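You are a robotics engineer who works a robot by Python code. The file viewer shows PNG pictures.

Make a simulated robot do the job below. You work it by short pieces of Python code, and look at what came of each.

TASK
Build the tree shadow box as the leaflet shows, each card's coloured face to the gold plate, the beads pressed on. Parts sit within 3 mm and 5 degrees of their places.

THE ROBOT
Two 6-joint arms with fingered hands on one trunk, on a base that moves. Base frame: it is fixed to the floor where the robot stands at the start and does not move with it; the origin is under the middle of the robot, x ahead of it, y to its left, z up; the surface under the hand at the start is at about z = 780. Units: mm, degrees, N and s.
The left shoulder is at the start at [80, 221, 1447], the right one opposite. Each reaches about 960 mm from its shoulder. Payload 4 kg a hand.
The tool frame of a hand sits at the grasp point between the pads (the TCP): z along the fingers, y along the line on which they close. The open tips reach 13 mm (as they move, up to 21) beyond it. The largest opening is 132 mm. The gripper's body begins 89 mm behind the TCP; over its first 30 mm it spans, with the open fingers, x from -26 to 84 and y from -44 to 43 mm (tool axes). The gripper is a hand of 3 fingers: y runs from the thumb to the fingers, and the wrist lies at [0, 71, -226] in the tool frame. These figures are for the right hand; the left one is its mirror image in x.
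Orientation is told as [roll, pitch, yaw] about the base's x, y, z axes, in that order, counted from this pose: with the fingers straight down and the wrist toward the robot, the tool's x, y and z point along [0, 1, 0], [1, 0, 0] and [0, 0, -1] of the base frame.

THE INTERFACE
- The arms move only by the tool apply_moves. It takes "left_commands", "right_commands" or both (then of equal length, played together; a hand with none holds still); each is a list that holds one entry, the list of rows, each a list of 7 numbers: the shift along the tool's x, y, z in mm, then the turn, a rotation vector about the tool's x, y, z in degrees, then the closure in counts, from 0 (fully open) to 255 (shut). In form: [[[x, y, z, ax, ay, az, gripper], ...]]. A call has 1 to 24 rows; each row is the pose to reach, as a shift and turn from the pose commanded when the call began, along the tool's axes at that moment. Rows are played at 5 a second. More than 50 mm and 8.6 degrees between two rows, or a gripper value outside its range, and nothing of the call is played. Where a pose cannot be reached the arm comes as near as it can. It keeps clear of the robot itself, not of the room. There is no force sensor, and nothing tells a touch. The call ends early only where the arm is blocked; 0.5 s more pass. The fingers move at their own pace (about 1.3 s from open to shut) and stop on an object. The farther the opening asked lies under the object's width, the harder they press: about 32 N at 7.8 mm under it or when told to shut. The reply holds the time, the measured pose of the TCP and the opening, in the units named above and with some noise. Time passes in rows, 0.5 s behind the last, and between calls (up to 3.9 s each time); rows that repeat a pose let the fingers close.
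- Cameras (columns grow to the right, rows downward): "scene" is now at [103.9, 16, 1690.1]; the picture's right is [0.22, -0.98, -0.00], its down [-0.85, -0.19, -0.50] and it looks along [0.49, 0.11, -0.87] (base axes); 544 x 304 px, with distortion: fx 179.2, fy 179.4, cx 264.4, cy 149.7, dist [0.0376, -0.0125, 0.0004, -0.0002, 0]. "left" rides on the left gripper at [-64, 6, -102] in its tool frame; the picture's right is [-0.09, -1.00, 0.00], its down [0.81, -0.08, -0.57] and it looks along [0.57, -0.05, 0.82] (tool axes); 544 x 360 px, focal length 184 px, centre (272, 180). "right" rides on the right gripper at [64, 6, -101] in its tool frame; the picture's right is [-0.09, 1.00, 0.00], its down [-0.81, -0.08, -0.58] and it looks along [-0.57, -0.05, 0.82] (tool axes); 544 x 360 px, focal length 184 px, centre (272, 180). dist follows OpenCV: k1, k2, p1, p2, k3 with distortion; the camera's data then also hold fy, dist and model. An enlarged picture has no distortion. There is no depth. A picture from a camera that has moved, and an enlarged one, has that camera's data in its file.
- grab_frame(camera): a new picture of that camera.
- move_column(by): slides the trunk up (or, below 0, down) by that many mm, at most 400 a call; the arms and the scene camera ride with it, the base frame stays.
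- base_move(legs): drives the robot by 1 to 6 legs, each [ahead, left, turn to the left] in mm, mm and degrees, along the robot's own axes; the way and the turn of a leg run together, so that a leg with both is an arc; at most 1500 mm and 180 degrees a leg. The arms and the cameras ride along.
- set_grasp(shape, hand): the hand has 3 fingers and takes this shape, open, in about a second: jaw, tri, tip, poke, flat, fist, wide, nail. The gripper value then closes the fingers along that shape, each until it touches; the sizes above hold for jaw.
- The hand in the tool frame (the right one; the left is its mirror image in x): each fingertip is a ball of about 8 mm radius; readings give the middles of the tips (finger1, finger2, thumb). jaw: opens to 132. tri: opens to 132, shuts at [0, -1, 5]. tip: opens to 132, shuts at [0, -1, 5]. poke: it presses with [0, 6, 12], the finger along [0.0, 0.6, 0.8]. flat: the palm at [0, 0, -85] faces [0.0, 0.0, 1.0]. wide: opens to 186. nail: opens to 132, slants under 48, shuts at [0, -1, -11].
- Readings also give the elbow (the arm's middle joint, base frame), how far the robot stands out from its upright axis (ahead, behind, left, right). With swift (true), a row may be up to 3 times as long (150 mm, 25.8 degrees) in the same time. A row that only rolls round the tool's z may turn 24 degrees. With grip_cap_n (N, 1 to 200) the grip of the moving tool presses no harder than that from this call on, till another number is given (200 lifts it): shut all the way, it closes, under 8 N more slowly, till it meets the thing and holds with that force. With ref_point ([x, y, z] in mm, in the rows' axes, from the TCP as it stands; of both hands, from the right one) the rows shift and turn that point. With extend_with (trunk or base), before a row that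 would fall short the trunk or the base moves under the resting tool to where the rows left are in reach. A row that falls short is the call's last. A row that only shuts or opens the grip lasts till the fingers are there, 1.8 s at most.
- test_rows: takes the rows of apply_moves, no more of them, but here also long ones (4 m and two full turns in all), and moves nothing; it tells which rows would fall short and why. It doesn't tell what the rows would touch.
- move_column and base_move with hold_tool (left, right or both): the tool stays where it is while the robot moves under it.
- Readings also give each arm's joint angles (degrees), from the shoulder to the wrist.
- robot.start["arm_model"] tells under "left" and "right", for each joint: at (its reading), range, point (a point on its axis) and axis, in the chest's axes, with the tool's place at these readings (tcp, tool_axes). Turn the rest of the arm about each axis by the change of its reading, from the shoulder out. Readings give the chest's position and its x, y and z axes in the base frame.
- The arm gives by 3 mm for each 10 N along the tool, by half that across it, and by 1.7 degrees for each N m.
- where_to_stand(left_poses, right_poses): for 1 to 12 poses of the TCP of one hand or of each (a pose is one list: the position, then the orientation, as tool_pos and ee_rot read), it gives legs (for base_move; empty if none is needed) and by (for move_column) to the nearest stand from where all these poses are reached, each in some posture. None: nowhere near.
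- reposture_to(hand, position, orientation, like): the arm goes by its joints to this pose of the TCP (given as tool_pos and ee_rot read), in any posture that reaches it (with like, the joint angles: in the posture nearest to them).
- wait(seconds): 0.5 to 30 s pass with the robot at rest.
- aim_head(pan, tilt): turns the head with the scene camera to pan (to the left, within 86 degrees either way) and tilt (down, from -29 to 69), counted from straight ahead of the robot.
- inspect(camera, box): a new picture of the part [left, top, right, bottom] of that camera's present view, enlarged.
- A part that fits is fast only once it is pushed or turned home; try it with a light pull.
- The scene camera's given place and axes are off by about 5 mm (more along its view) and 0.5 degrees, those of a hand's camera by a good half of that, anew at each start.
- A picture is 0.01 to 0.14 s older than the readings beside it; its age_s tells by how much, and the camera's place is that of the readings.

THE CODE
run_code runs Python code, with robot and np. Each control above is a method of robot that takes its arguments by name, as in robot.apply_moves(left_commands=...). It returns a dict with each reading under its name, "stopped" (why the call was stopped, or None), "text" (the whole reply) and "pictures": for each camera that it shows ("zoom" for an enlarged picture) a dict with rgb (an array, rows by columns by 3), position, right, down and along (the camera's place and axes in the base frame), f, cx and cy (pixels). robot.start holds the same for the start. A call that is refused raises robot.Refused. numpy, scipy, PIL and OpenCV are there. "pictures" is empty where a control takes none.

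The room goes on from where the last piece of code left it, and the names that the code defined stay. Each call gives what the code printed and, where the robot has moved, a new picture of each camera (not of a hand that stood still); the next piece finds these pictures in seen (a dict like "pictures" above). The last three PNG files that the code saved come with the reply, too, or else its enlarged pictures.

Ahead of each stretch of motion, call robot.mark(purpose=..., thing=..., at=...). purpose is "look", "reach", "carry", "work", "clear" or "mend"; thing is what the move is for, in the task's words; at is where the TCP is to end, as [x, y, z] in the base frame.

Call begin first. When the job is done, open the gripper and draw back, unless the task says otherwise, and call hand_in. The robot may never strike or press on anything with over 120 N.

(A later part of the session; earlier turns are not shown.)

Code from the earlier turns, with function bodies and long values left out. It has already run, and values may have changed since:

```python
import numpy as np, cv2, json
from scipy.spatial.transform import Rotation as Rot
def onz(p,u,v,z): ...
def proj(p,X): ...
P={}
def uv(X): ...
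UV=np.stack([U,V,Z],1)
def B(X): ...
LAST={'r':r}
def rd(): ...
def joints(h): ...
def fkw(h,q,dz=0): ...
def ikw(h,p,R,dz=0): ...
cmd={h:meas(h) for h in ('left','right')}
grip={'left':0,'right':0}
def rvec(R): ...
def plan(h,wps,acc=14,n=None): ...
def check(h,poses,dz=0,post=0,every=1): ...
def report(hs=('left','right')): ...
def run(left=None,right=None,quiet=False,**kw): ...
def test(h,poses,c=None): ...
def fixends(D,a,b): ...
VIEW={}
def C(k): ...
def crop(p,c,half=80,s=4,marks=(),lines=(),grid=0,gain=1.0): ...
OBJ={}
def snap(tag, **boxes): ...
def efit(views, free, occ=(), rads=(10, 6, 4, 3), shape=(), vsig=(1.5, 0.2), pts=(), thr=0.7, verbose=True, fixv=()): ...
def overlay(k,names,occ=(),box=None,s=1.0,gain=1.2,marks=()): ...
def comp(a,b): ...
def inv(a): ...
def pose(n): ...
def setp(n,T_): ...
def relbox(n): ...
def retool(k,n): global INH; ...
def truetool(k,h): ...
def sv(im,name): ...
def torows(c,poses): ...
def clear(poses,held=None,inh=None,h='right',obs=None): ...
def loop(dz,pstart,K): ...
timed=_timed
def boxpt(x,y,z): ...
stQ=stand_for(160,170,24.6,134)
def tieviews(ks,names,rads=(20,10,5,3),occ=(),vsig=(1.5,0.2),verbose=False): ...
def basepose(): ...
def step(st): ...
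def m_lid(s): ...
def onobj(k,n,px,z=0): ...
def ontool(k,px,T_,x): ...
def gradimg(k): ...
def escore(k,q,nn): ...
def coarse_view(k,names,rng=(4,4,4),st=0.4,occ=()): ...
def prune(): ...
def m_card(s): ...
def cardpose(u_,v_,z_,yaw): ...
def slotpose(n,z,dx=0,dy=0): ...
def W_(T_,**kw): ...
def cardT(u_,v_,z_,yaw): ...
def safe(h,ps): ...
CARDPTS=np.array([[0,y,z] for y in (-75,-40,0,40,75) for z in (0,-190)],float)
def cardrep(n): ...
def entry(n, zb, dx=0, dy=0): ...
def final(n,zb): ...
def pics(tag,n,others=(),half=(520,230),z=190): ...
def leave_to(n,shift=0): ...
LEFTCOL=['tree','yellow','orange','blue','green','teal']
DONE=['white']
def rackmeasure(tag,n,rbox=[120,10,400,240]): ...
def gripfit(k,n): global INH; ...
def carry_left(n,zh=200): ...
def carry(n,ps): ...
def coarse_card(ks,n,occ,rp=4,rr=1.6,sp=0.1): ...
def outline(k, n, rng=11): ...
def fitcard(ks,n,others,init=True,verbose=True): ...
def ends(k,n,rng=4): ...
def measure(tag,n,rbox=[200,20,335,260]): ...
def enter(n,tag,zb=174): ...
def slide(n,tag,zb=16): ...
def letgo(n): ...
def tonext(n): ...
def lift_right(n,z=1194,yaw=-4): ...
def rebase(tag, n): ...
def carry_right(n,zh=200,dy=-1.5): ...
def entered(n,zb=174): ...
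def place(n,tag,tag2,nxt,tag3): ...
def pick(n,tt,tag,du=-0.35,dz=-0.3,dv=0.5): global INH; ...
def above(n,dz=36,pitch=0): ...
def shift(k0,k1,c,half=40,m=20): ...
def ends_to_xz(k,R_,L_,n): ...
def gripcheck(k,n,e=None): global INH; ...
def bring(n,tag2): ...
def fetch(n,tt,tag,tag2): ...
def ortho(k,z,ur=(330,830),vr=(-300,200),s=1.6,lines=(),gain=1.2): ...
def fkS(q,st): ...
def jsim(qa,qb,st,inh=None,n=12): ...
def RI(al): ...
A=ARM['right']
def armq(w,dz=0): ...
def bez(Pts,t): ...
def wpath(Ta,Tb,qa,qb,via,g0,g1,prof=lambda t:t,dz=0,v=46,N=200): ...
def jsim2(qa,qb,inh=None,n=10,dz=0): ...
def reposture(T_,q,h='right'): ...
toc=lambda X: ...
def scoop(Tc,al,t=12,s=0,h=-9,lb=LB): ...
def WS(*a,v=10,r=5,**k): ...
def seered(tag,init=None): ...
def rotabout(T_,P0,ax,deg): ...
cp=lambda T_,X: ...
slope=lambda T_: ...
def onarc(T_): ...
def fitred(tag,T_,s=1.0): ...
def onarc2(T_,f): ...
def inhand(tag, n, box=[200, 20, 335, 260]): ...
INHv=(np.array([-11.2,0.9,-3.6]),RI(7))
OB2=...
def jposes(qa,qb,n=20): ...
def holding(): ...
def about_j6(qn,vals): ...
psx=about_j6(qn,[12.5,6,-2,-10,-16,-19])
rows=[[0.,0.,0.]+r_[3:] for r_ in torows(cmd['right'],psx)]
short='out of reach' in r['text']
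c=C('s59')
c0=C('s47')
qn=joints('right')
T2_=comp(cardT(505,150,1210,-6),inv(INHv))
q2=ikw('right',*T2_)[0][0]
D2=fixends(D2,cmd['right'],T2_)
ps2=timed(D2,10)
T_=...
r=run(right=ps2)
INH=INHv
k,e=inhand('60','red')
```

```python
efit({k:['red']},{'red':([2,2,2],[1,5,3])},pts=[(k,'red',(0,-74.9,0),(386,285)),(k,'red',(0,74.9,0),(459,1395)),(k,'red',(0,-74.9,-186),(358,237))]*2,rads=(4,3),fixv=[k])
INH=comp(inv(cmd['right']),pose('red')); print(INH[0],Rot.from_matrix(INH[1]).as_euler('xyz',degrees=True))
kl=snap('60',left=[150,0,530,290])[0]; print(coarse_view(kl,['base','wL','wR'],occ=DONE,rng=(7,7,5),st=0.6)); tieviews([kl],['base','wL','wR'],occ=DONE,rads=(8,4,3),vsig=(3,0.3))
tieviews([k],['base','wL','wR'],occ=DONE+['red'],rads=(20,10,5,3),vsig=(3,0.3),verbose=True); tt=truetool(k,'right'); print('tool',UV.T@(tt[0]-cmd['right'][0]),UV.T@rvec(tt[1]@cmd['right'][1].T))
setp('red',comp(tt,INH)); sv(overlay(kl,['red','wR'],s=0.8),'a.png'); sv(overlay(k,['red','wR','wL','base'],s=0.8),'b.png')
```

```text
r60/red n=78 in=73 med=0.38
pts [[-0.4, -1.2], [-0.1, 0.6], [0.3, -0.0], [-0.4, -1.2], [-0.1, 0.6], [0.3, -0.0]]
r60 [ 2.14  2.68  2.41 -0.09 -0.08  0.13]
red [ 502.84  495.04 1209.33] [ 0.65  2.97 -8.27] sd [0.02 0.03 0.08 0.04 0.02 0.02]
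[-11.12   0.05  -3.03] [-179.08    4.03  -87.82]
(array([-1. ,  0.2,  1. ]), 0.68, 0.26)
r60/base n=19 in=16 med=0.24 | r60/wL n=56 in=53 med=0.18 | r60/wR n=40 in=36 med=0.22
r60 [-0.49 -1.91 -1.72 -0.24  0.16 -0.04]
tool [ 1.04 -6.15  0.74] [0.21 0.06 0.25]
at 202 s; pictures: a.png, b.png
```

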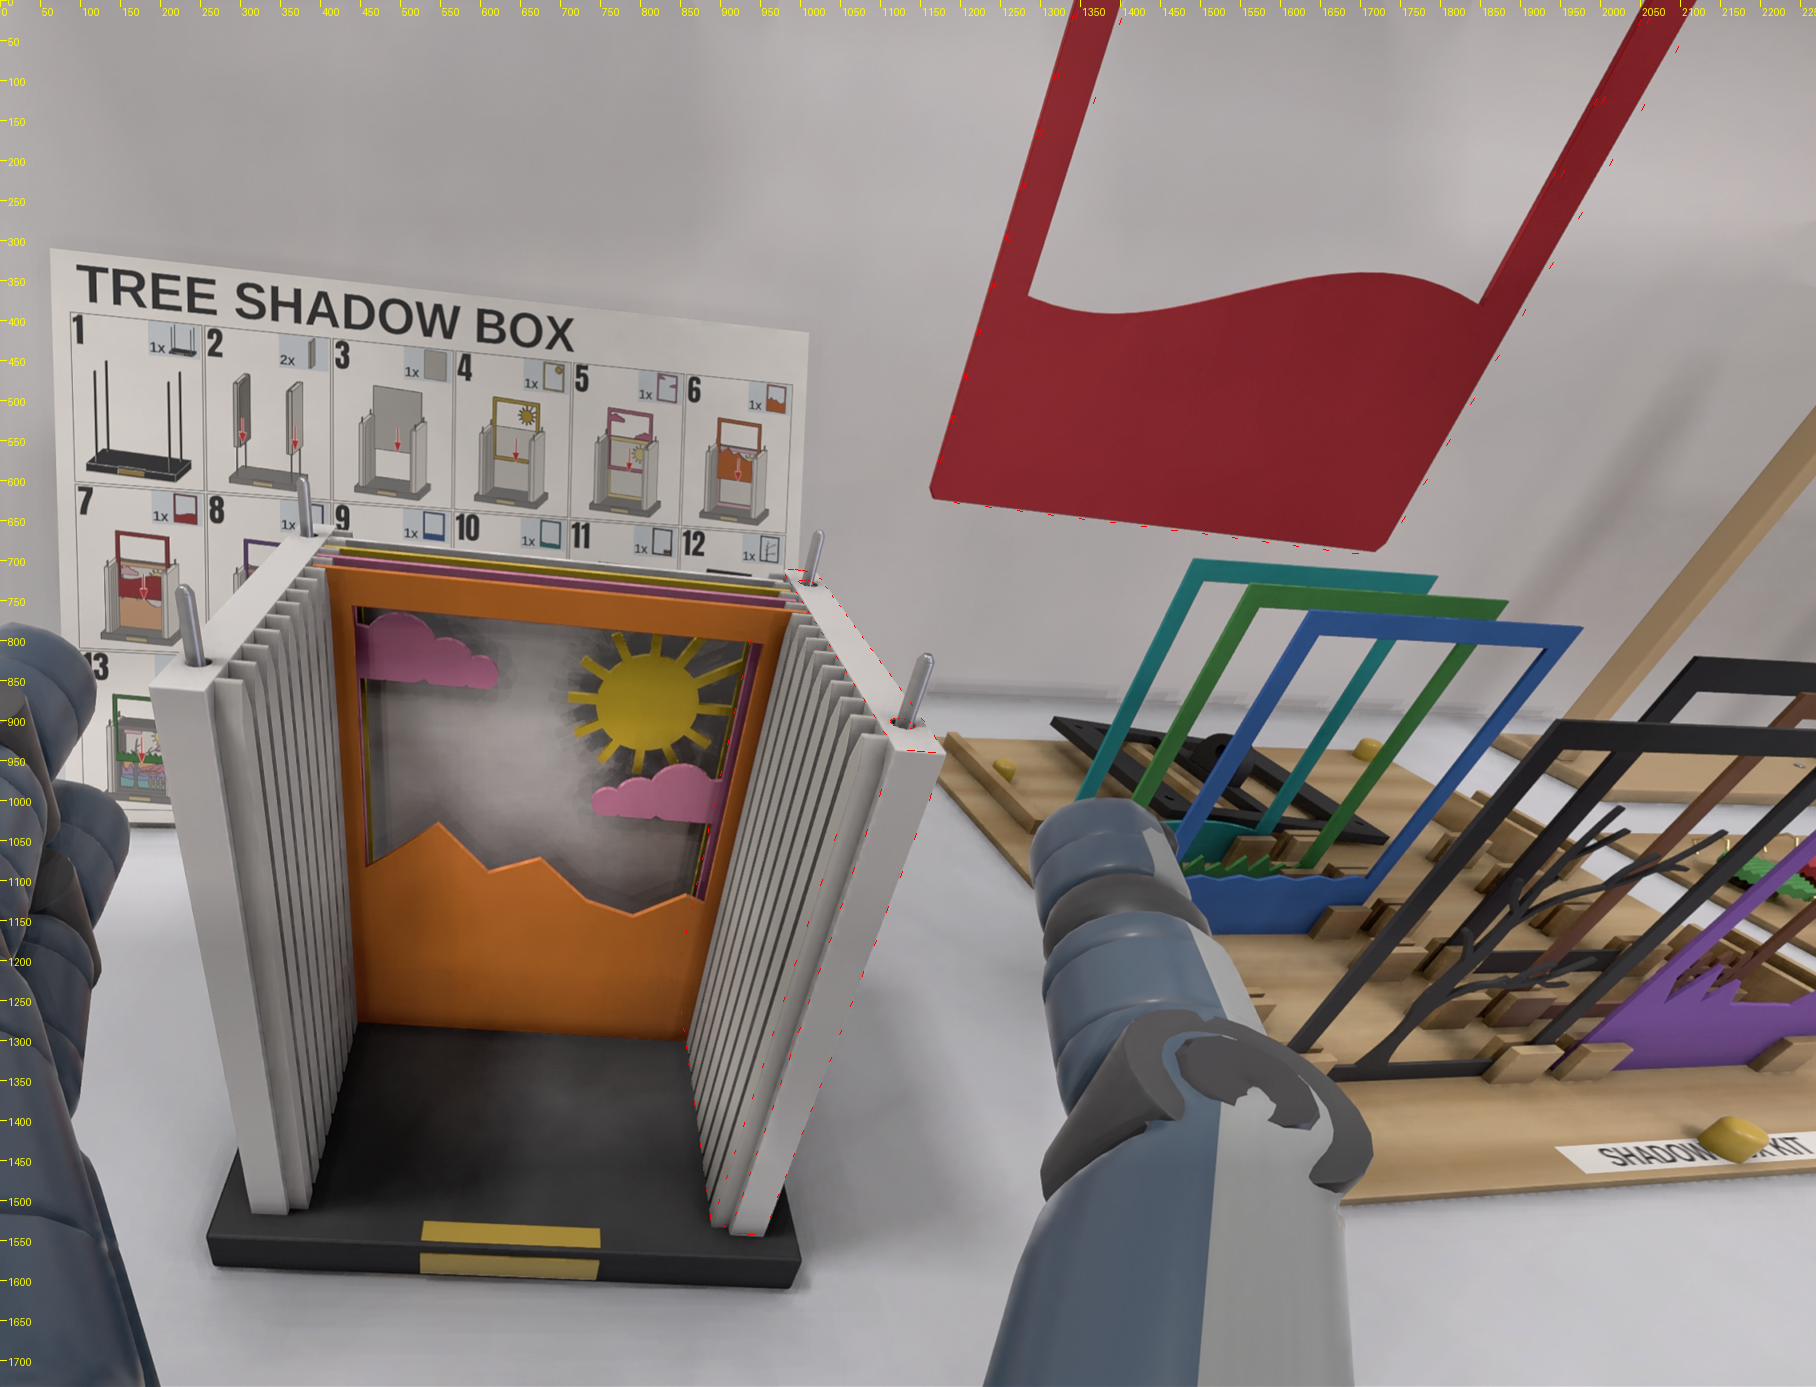

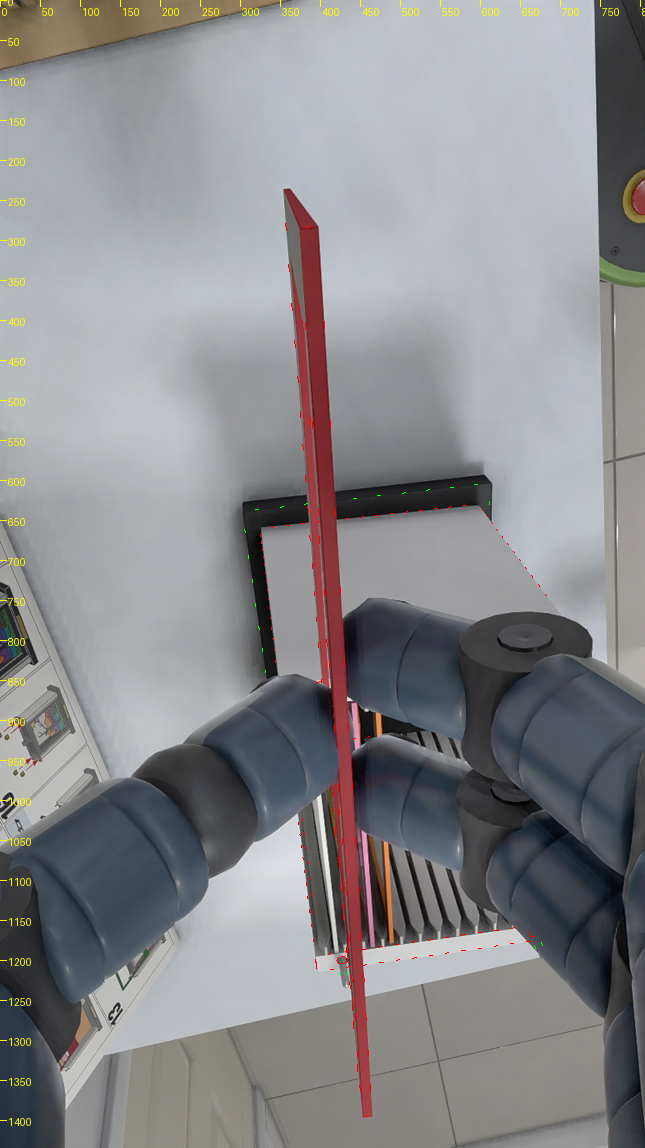

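```python
cmd['right']=tt; s=uv(slotpose('red',0,0,-1.5)[0])
ps=plan('right',[W_(cardT(s[0],s[1],1211,-6.71),r=12,v=40),W_(slotpose('red',200+189.8,0,-1.5),v=10)],acc=10); safe('right',ps); run(right=ps); print(holding())
ks=measure('61','red')
```

```text
right uv [ 483.52  669.38 1185.6 ] err [-0.21 -0.13 -1.46] rot err [-0.13  0.05 -0.2 ] open 3.0 q [ -36.8   35.    81.9  -33.4  -99.3 -124.9]
t 205.0 chest z 1582.2 stopped None
14.0
[0.74, 0.78, 0.76] l/base 12/18 0.26 | l/wL 90/99 0.47 | l/wR 72/95 0.59 | s/base 14/16 0.24 | s/wL 86/92 0.23 | s/wR 40/46 0.32 | r/base 21/22 0.34 | r/wL 45/53 0.57 | r/wR 25/52 1.09
tool [-0.7  -1.31 -1.42] [-0.09 -0.05  0.31]
outline n=52 in=52 med=0.16 ends [-0.3  9.3  0.7  2.1]
red {'botL': [-0.65, 70.62, 199.23], 'botR': [0.34, -79.18, 199.85], 'top': [-0.58, -3.49, 389.34]} angles [-0.24 -0.13  0.38]
l 24/33 0.39 | s 1/1 0.12 | r 64/70 0.39
inh [-10.54   0.09  -3.69] [-179.23    4.11  -87.76]
red {'botL': [-0.41, 70.66, 198.93], 'botR': [0.23, -79.14, 199.56], 'top': [-0.57, -3.44, 389.04]} angles [-0.24 -0.14  0.25]
at 205 s; pictures: scene, right, a.png
```

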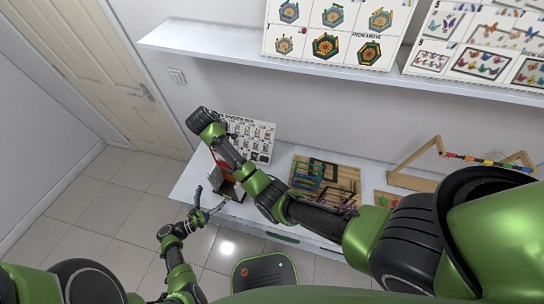

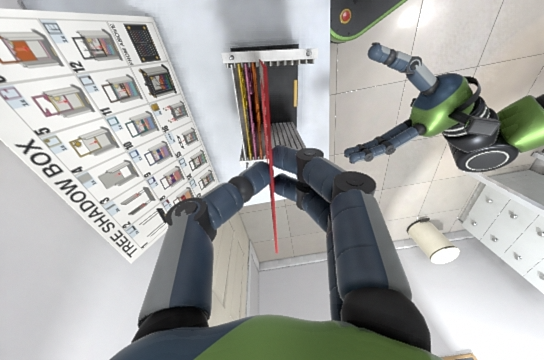

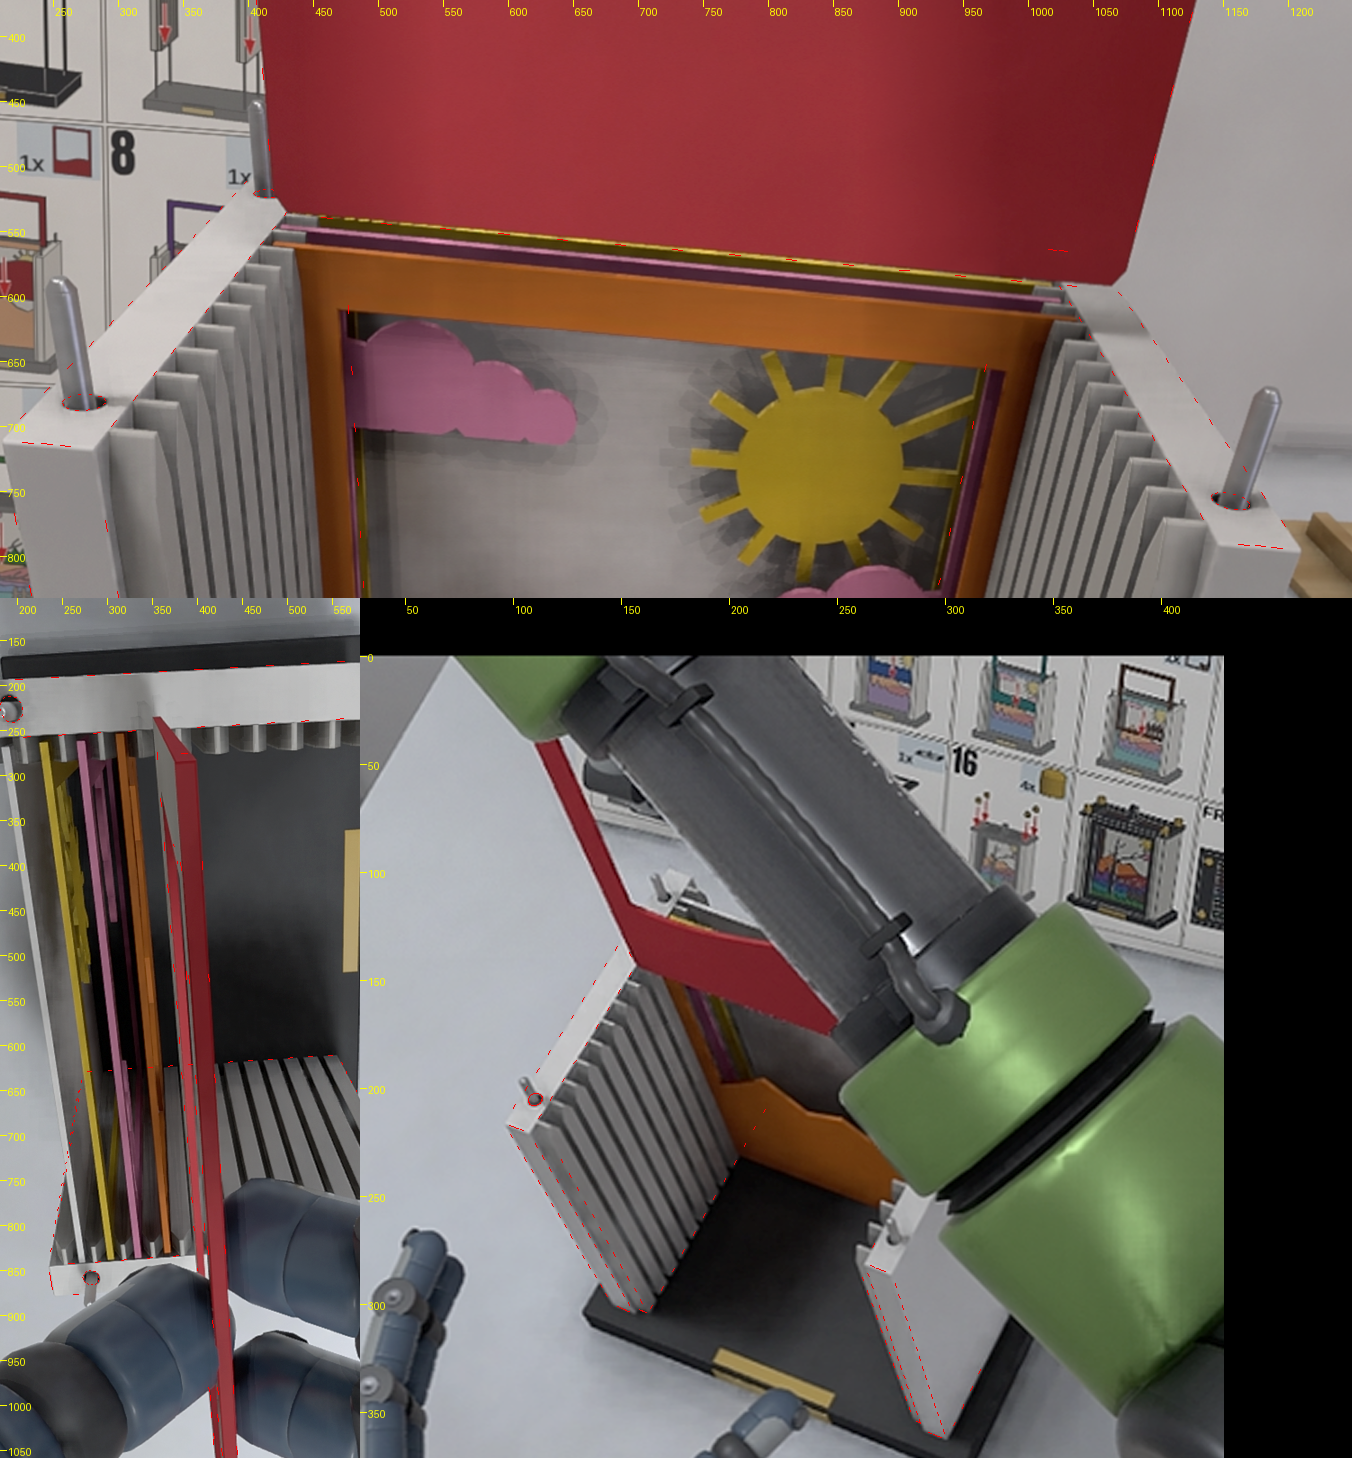

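```python
efit({k:['base','wL','wR'] for k in ('l45','r45','s45','l61','r61')},{'wL':([.7,.7,.1],[.3,.3,.4]),'wR':([.7,.7,.1],[.3,.3,.4])},occ=DONE,rads=(4,3),verbose=False)
print(relbox('wL'),relbox('wR'))
tieviews(ks,['base','wL','wR'],occ=['red']+DONE,rads=(4,3)); INH=comp(inv(truetool('r61','right')),pose('red')); fitcard(ks,'red',['base','wL','wR']+DONE,init=False)
def slide(n,tag,zb=16):
    retool('r'+tag,n); e=comp(final(n,zb),inv(INH)); an=Rot.from_matrix(INH[1]).as_euler('xyz',degrees=True)
    c=INH[0]+INH[1]@np.array([0,0,-6.]); Rend=final(n,zb)[1]@Rot.from_euler('xyz',[an[0],0,an[2]],degrees=True).as_matrix().T; pend=e[0]+e[1]@c-Rend@c
    ps=plan('right',[W_(final(n,135),v=16,r=10),dict(p=pend,R=Rend,v=24)],acc=9); safe('right',ps); run(right=ps,quiet=True)
    return rd()['stopped']
enter('red','61'); ks=measure('62','red'); print(entered('red'))
```

```text
(array([ -0.36,  81.6 , 190.72]), array([  0.08,  -0.09, 179.95])) (array([ -0.92, -81.91, 190.84]), array([-0.02,  0.12, -0.7 ]))
outline n=52 in=52 med=0.14 ends [-0.2 11.5  0.4 -0. ]
red {'botL': [-0.67, 70.95, 199.16], 'botR': [0.12, -78.85, 199.92], 'top': [-0.56, -2.99, 389.34]} angles [-0.29 -0.08  0.3 ]
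l 27/33 0.25 | s 1/1 0.29 | r 19/26 0.48
inh [-11.12  -0.82  -3.31] [-179.36    3.98  -88.18]
red {'botL': [-0.7, 70.88, 199.15], 'botR': [0.51, -78.92, 199.98], 'top': [-0.57, -2.97, 389.36]} angles [-0.32 -0.14  0.46]
tool vs cmd [-1.59 -1.34 -0.64] [-0.09 -0.18  0.11] inh [-11.12  -0.82  -3.31]
right uv [ 485.06  675.45 1161.8 ] err [2.35 3.3  0.95] rot err [ 0.06  0.23 -0.42] open 3.0 q [ -36.9   34.6   78.4  -33.1  -96.1 -122.6]
t 206.6 chest z 1582.2 stopped None
[0.77, 0.78, 0.79] l/base 12/18 0.63 | l/wL 82/90 0.37 | l/wR 86/91 0.17 | s/base 14/16 0.58 | s/wL 88/89 0.16 | s/wR 41/51 0.28 | r/base 21/22 0.26 | r/wL 26/42 0.57 | r/wR 41/57 0.44
tool [1.13 1.54 1.37] [ 0.03  0.01 -0.01]
outline n=51 in=47 med=0.25 ends [ 0.  10.7  0.3  1.6]
red {'botL': [-0.51, 75.64, 175.08], 'botR': [0.78, -74.15, 176.26], 'top': [0.49, 2.25, 365.46]} angles [-0.45  0.11  0.49]
l 29/33 0.29 | s 1/2 0.78 | r 24/29 0.23
inh [-10.63  -0.81  -3.38] [-179.53    3.87  -88.37]
red {'botL': [-0.3, 75.6, 174.85], 'botR': [1.39, -74.19, 176.05], 'top': [0.48, 2.22, 365.24]} angles [-0.46 -0.01  0.65]
True
at 207 s; pictures: scene, right, a.png
```

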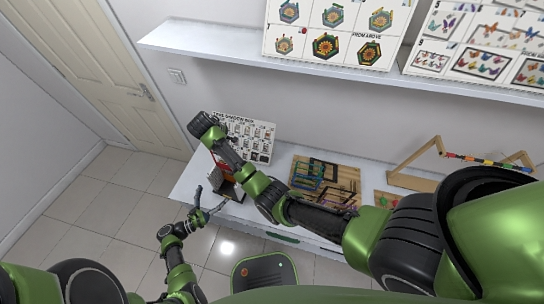

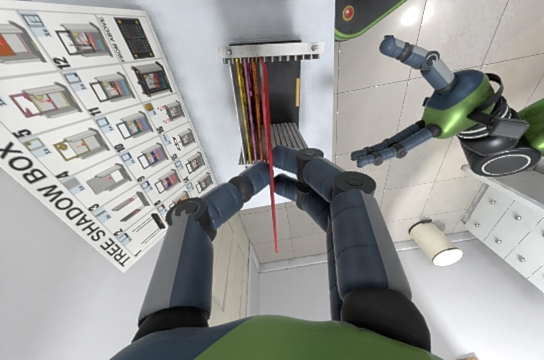

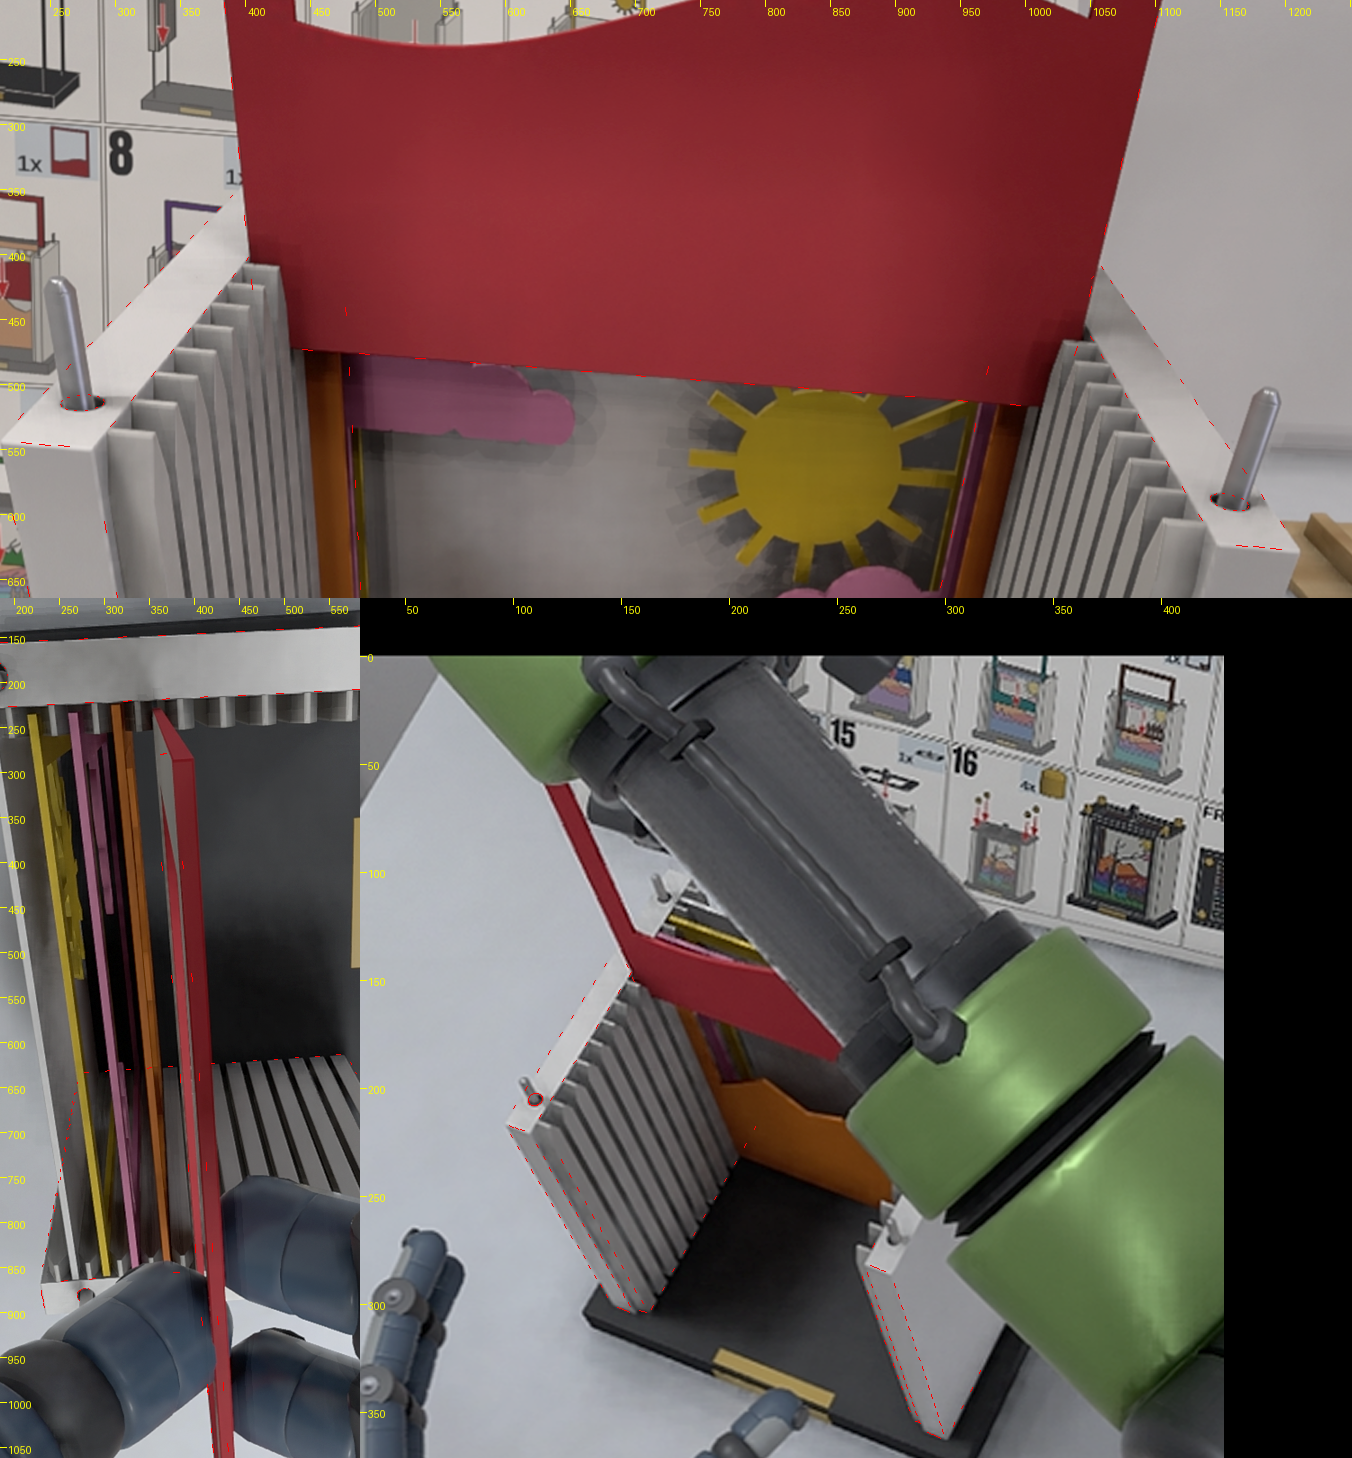

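```python
setp('red',comp(truetool('r62','right'),(np.array([-11.0,0.05,-3.35]),Rot.from_euler('xyz',[-179.45,4.1,-87.85],degrees=True).as_matrix()))); cardrep('red')
assert slide('red','62') is None; print(holding()); letgo('red')
INH0=(np.array([0,0.6,-3.0]),RI(5.0))
tonext('purple'); tt=rackmeasure('63','purple')
```

```text
red {'botL': [0.26, 76.1, 174.94], 'botR': [0.59, -73.7, 176.01], 'top': [-0.4, 2.56, 365.27]} angles [-0.41 -0.25  0.13]
tool vs cmd [1.13 1.54 1.37] [ 0.03  0.01 -0.01] inh [-11.     0.05  -3.35]
14.100000000000001
right uv [ 483.9   671.54 1002.2 ] err [ 0.19  0.39 -0.48] rot err [ 0.06  0.17 -0.24] open 6.8 q [ -38.    30.4   57.8  -37.9  -74.7 -106.7]
t 210.0 chest z 1582.2 stopped None
stand [ -4.1 172.6  24.4] None t 215.5
right uv [ 462.45   87.97 1018.  ] err [-1.02 -1.36 -1.2 ] rot err [-0.5   0.31 -0.43] open 6.6 q [   4.8  -20.9  121.6  -14.7  -63.6 -157.4]
t 215.5 chest z 1582.4 stopped None
(array([-1.5, -2.5, -1.5]), 0.66, 0.29)
purple 28/30 0.42 | brown 72/74 0.26 | black 54/74 0.27 | lid 83/85 0.26
tool [ 462.35   87.42 1018.23] [-1.12 -1.91 -0.97] [-0.42  0.35 -0.31]
purple [455.53  92.93 975.23] moved [0.02 0.03 0.04] [ 0.13 -0.29 -0.34] [(np.int64(30), 30)]
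at 216 s; pictures: scene, right, left, a.png
```

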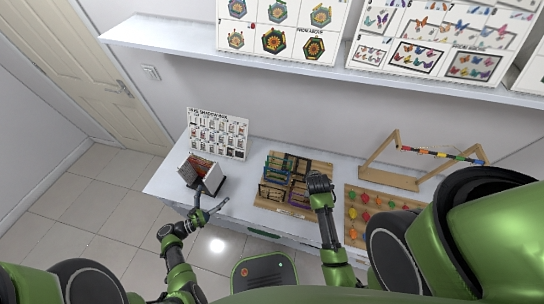

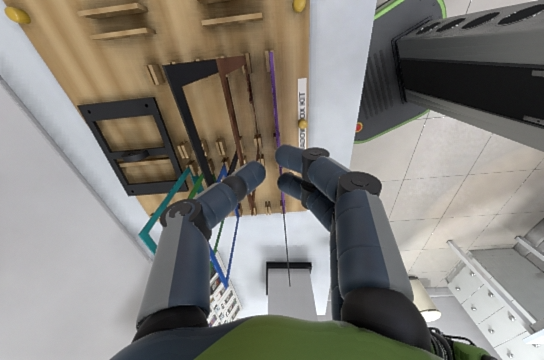

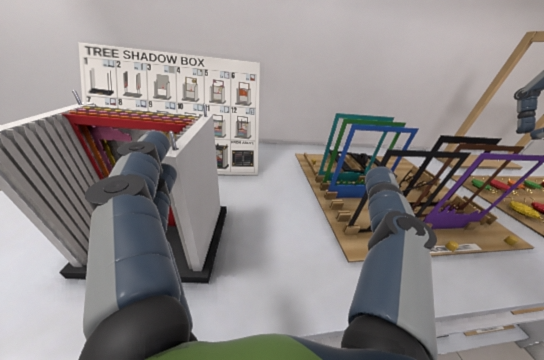

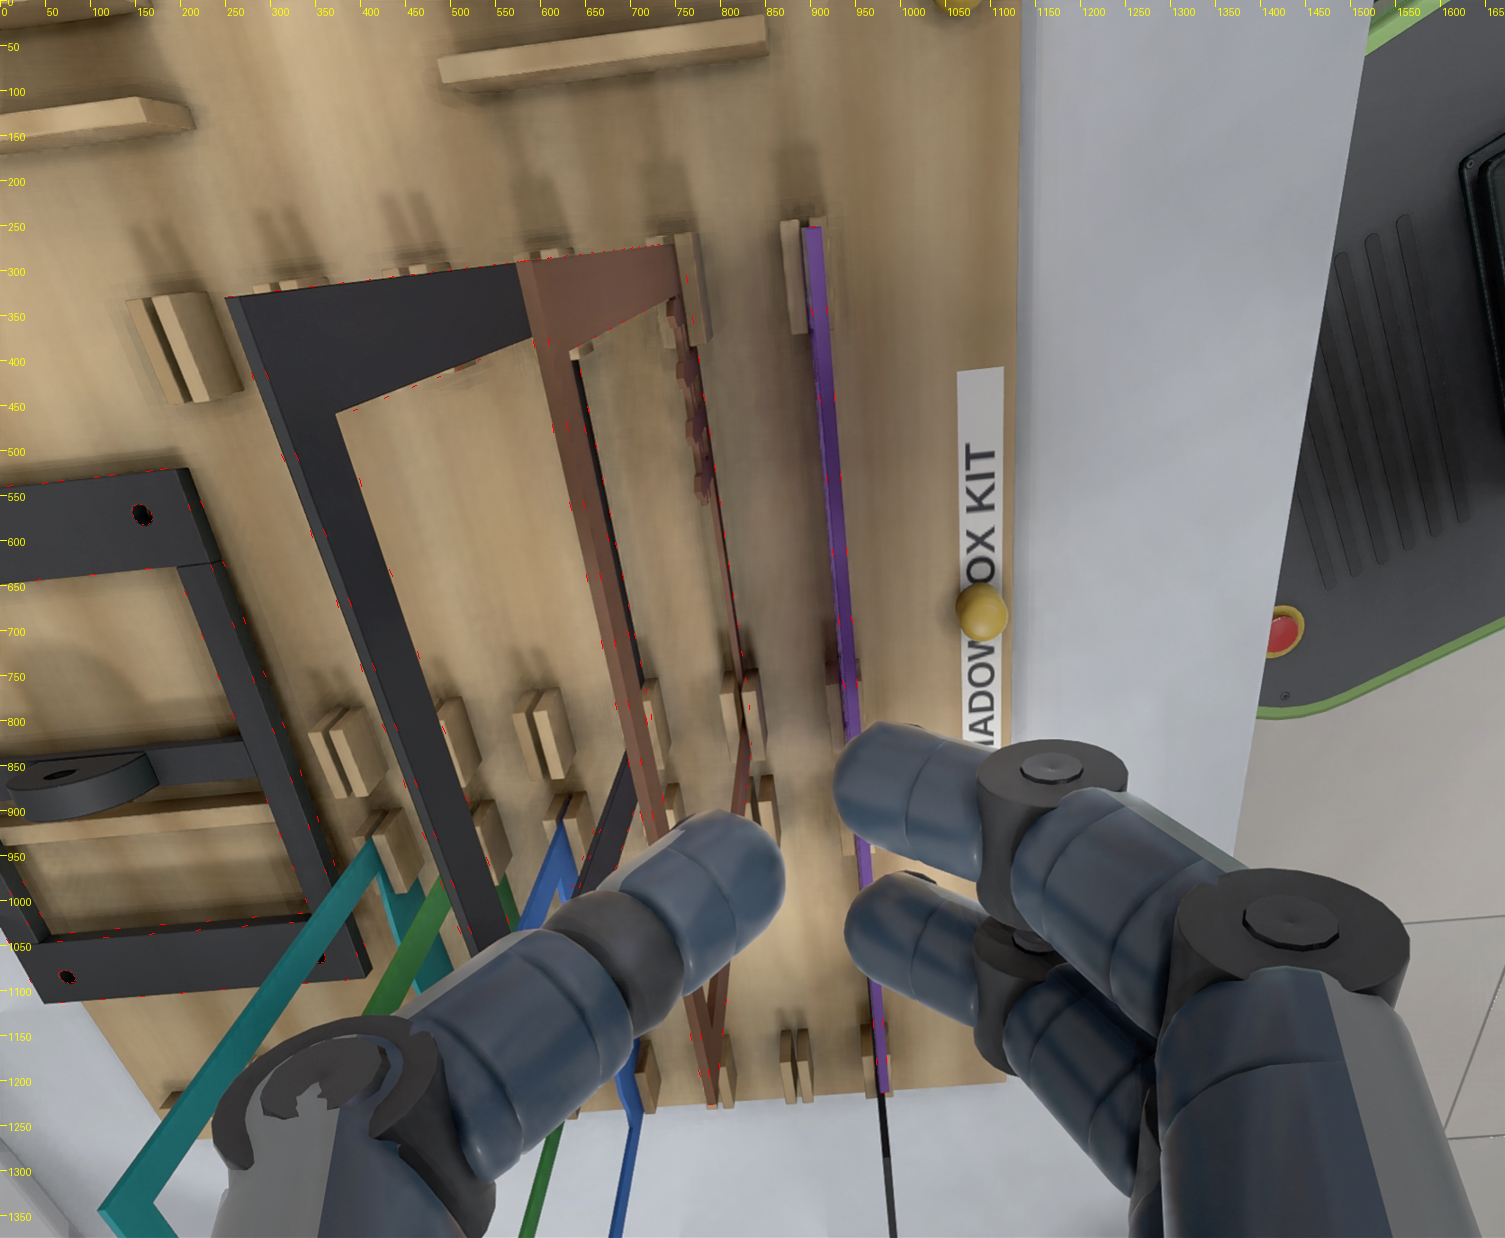

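```python
def gripcheck(k,n,e=None):
    global INH
    if e is None: e=ends(k,n,9); e=(e[0][3],e[1][3])
    x=ends_to_xz(k,*e,n); print('ends',np.round(e[0]),np.round(e[1]),'grip',x,'gap',holding())
    INH=(np.array([x[0],x[1]+0.2,x[2]]),Rot.from_euler('xyz',[180,ALPHA,-90+x[3]],degrees=True).as_matrix())
    setp(n,comp(cmd['right'],(x[:3],Rot.from_euler('xyz',[180,1,-90+x[3]],degrees=True).as_matrix())))
    assert abs(x[0])<5 and abs(x[1]-0.4)<1.5 and -5.2<x[2]<-1.9 and abs(x[3])<2,'grip looks different'
ALPHA=5.0
pick('purple',tt,'64',dz=-1.2,dv=0)
ps=lift_right('purple'); check('right',ps,every=3); test('right',ps)
```

```text
right uv [455.36  89.45 975.3 ] err [ 0.18 -3.47  1.3 ] rot err [-0.  -0.1 -0.1] open 0.6 q [   3.2  -22.1  115.   -16.7  -56.  -153.6]
t 218.4 chest z 1582.7 stopped None
[[12.8, 7.7, 4.0], [-12.8, 7.2, 5.6], [0.8, -7.1, 3.0]]
ends [344. 190.] [ 475. 1360.] grip [-4.7   0.36 -2.45 -0.  ] gap 14.55
0 [455  93 977] tilt 1 wrist [ 388   93 1204] low 964 d 448 ([3, -22, 115, -16, -58, -154], 18.2)
3 [ 455   93 1009] tilt 5 wrist [ 404   93 1240] low 996 d 427 ([4, -19, 120, -13, -68, -158], 14.3)
6 [ 455   93 1111] tilt 5 wrist [ 404   95 1342] low 1098 d 351 ([4, -15, 134, -13, -87, -160], 11.7)
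9 [ 455   93 1186] tilt 5 wrist [ 404   96 1418] low 1173 d 306 ([4, -8, 142, -14, -102, -162], 4.8)
10 [ 455   93 1192] tilt 5 wrist [ 404   96 1423] low 1179 d 303 ([4, -7, 143, -15, -103, -162], 4.3)
every row is in reach
right fingertips at the last pose, as now bent (base frame): [[453.0, -36.0, 1188.0], [460.0, -13.0, 1187.0], [470.0, -29.0, 1188.0]]
at 218 s; pictures: scene, right, left, b.png
```

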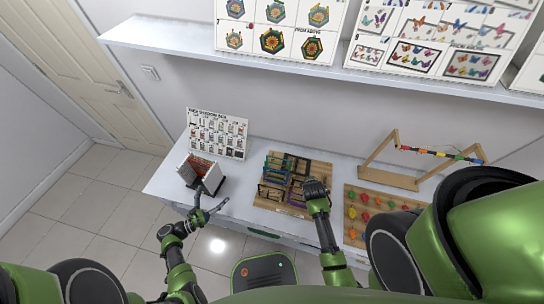

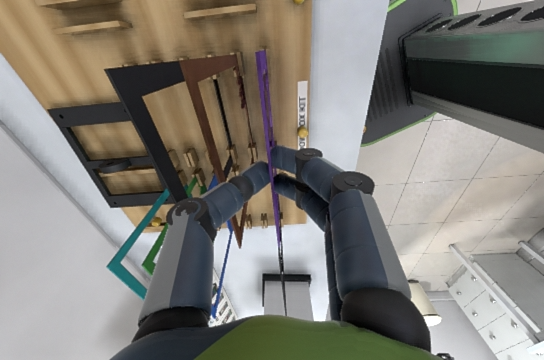

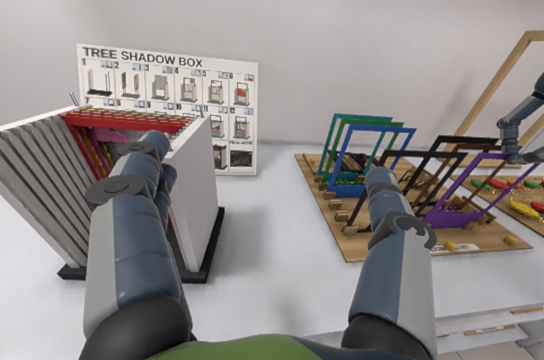

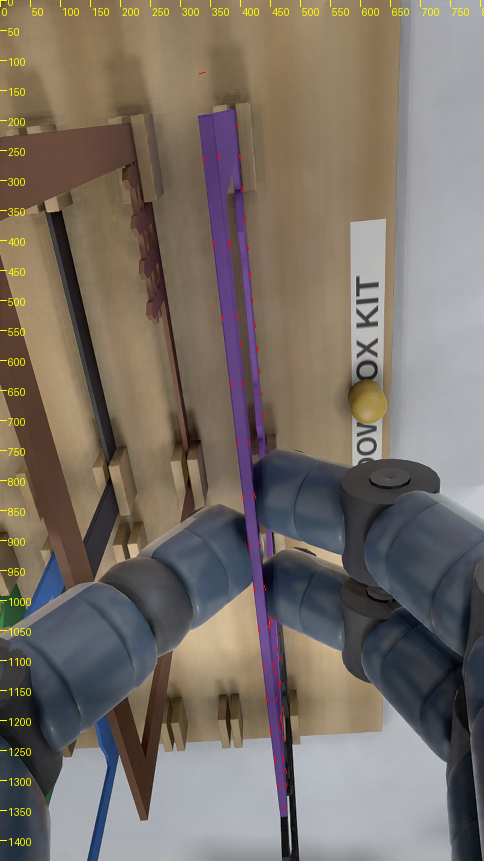

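```python
def recentre(n,v0):
    d=v0-uv(OBJ[n]['p'])[1]; cmd['right']=(cmd['right'][0]+B([0,d,0]),cmd['right'][1]); OBJ[n]['p']=OBJ[n]['p']+B([0,d,0])
recentre('purple',92.93)
def bring(n,tag2):
    if n in LEFTCOL: ps=carry_left(n); safe('right',ps); carry(n,ps)
    else:
        ps=lift_right(n); safe('right',ps); carry(n,ps); holding(); step(stQ); holding(); ps=carry_right(n,dy=0); safe('right',ps); run(right=ps)
    print('gap',holding()); return measure(tag2,n)
def fetch(n,tt,tag,tag2):
    v0=uv(OBJ[n]['p'])[1]; pick(n,tt,tag,dz=-1.4,dv=0); recentre(n,v0); return bring(n,tag2)
ks=bring('purple','65')
```

```text
right uv [ 456.67   89.58 1192.3 ] err [1.81 1.37 0.79] rot err [ 0.39 -0.13  0.27] open 0.0 q [   4.6   -7.3  142.9  -13.5 -102.4 -162.9]
t 221.1 chest z 1582.4 stopped None
stand [ -6.  333.6  24.5] None t 223.4
right uv [ 453.63  255.03 1191.5 ] err [ 2.96  2.81 -0.01] rot err [ 0.28 -0.22 -0.11] open 0.0 q [   4.5   -7.2  142.8  -13.8 -102.5 -162.6]
t 223.4 chest z 1582.5 stopped None
right uv [ 478.96  680.7  1189.9 ] err [4.14 2.14 2.45] rot err [ 0.41  0.05 -0.33] open 0.0 q [ -38.    36.9   79.4  -33.  -100.2 -121. ]
t 227.4 chest z 1582.8 stopped None
gap 14.55
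[0.75, 0.79, 0.76] l/base 9/17 0.94 | l/wL 67/86 0.45 | l/wR 76/92 0.42 | s/base 9/15 0.66 | s/wL 85/88 0.15 | s/wR 38/54 0.43 | r/base 11/21 0.99 | r/wL 33/47 0.54 | r/wR 48/59 0.59
tool [3.07 4.24 3.71] [-0.34 -0.1  -0.37]
outline n=52 in=52 med=0.22 ends [ -0.1 -37.2  -0.4  -8.1]
purple {'botL': [7.2, 77.31, 202.92], 'botR': [5.98, -72.49, 202.68], 'top': [2.35, 2.13, 392.55]} angles [ 0.09 -1.28 -0.47]
l 31/32 0.28 | r 40/53 0.50
inh [-2.28  0.56 -1.51] [-179.57    6.08  -89.87]
purple {'botL': [7.17, 77.33, 202.93], 'botR': [5.89, -72.46, 202.68], 'top': [2.48, 2.16, 392.56]} angles [ 0.09 -1.22 -0.49]
at 227 s; pictures: scene, right, left, a.png
```

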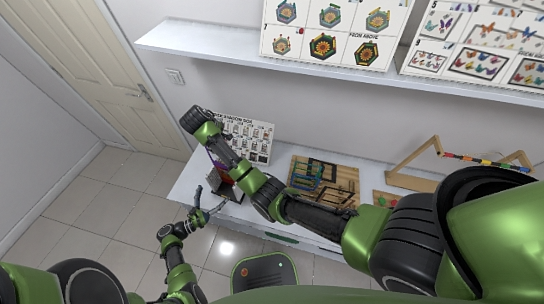

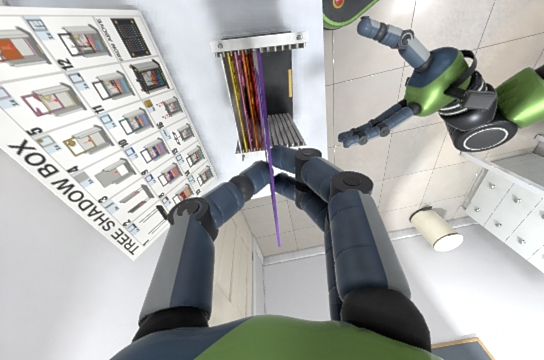

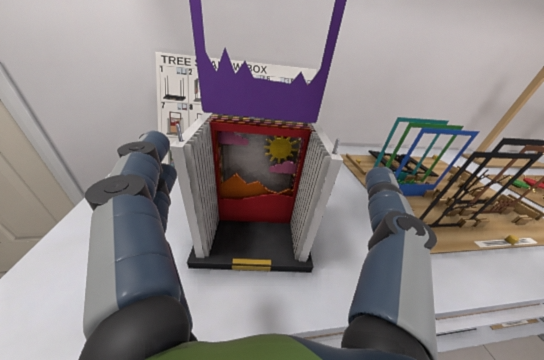

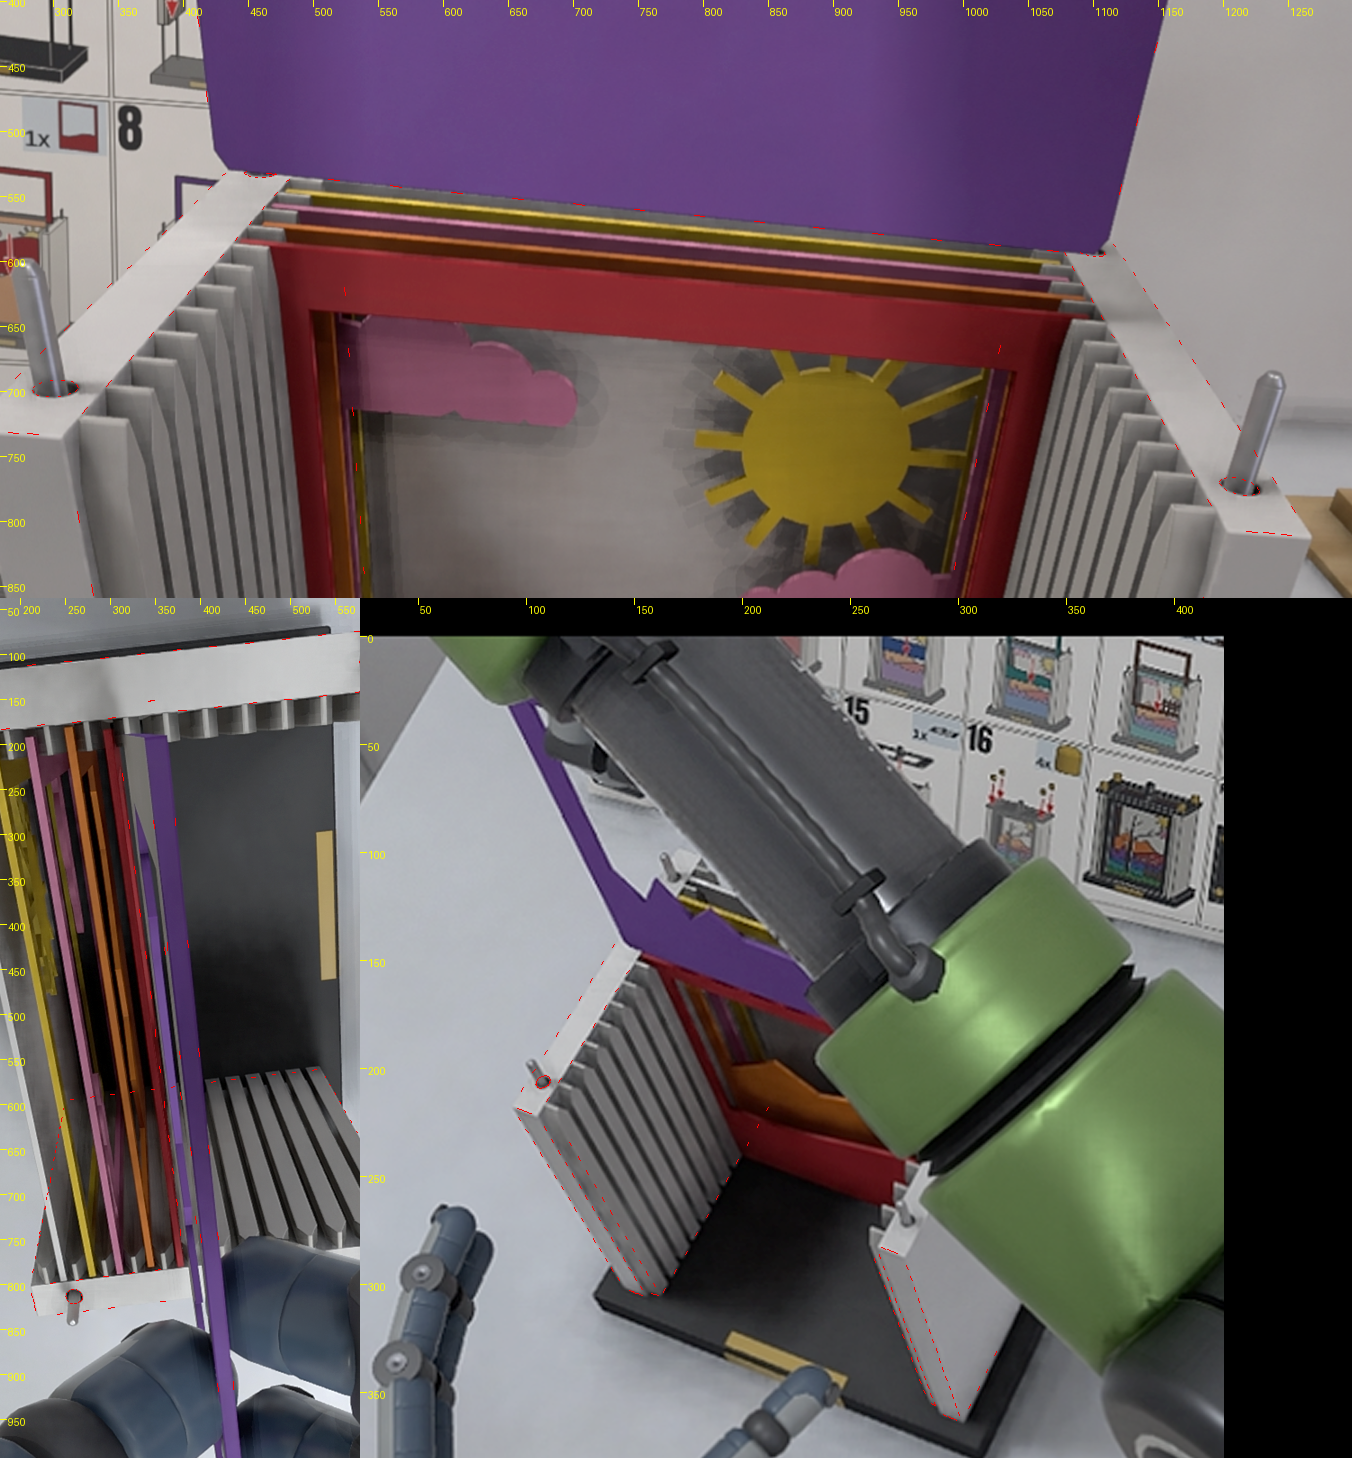

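```python
def retie(tag,n,I0):
    # the held card's ends pin down the hand camera's sideways place
    k='r'+tag; e=ends(k,n,7); VIEW0=VIEW[k].copy()
    tt=comp(pose(n),inv(I0)); return tt
I_keep=INH
def enter(n,tag,zb=174):
    global INH
    I0=INH; tt=truetool('r'+tag,'right'); I1=comp(inv(tt),pose(n)); INH=(np.array([I0[0][0],I1[0][1],I0[0][2]]),I1[1]); cmd['right']=comp(pose(n),inv(INH))
    o=OBJ[n]; z0=(comp(inv(pose('base')),(o['p']+o['R']@np.array([0,0,-o['shape']['H']]),o['R'])))[0][2]
    ps=plan('right',[W_(entry(n,max(z0-4,195)),v=6,r=2.5),W_(entry(n,zb),v=6)],acc=5); safe('right',ps); run(right=ps)
def slide(n,tag,zb=16):
    global INH
    I0=INH; tt=truetool('r'+tag,'right'); I1=comp(inv(tt),pose(n)); INH=(np.array([I0[0][0],I1[0][1],I0[0][2]]),I1[1]); cmd['right']=comp(pose(n),inv(INH))
    e=comp(final(n,zb),inv(INH)); an=Rot.from_matrix(INH[1]).as_euler('xyz',degrees=True)
    c=INH[0]+INH[1]@np.array([0,0,-6.]); Rend=final(n,zb)[1]@Rot.from_euler('xyz',[an[0],0,an[2]],degrees=True).as_matrix().T; pend=e[0]+e[1]@c-Rend@c
    ps=plan('right',[W_(final(n,135),v=16,r=10),dict(p=pend,R=Rend,v=24)],acc=9); safe('right',ps); run(right=ps,quiet=True)
    return rd()['stopped']
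tt=place('purple','65','66','blue','67')
```

```text
right uv [ 472.66  680.32 1161.6 ] err [1.91 1.57 0.16] rot err [0.75 0.15 0.05] open 0.0 q [ -38.5   34.8   78.   -32.9  -97.5 -118.6]
t 229.1 chest z 1582.8 stopped None
[0.76, 0.79, 0.79] l/base 9/17 0.78 | l/wL 64/84 0.56 | l/wR 74/91 0.43 | s/base 9/14 0.67 | s/wL 81/85 0.15 | s/wR 34/50 0.44 | r/base 10/22 1.13 | r/wL 38/48 0.52 | r/wR 33/53 0.71
tool [0.13 2.55 0.47] [-0.1   0.03 -0.04]
outline n=50 in=46 med=0.24 ends [ -0.  -34.2  -0.3  -8.3]
purple {'botL': [1.8, 74.8, 173.33], 'botR': [0.21, -74.99, 173.39], 'top': [-4.44, 0.04, 363.08]} angles [-0.02 -1.64 -0.61]
l 31/33 0.42 | r 27/45 0.84
inh [-2.48  0.6  -1.19] [-179.57    6.5   -89.81]
purple {'botL': [1.77, 74.83, 173.24], 'botR': [0.23, -74.96, 173.29], 'top': [-4.37, 0.05, 362.99]} angles [-0.02 -1.62 -0.59]
right uv [ 476.18  679.88 1003.3 ] err [ 1.76  1.29 -0.19] rot err [ 0.62 -0.07  0.02] open 7.6 q [ -40.    32.1   55.3  -38.9  -75.6 -102.7]
t 233.0 chest z 1582.8 stopped None
right uv [ 568.37  263.32 1006.8 ] err [ 2.46  1.42 -4.4 ] rot err [ 0.6  0.1 -0.1] open 8.1 q [   9.2   -4.7  105.7  -10.7  -62.3 -162.5]
t 237.1 chest z 1581.1 stopped None
(array([ 2.,  2., -5.]), 0.7, 0.27)
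tree 32/36 0.32 | blue 32/44 0.36 | green 51/68 0.55 | teal 71/76 0.39 | lid 45/46 0.33
tool [ 567.91  263.26 1006.39] [ 2.    1.35 -4.81] [0.51 0.12 0.07]
blue [564.49 262.38 975.25] moved [-0.02 -0.02 -0.03] [-0.02  0.47 -0.32] [(np.int64(37), 47)]
at 237 s; pictures: scene, right, b.png, a.png
```

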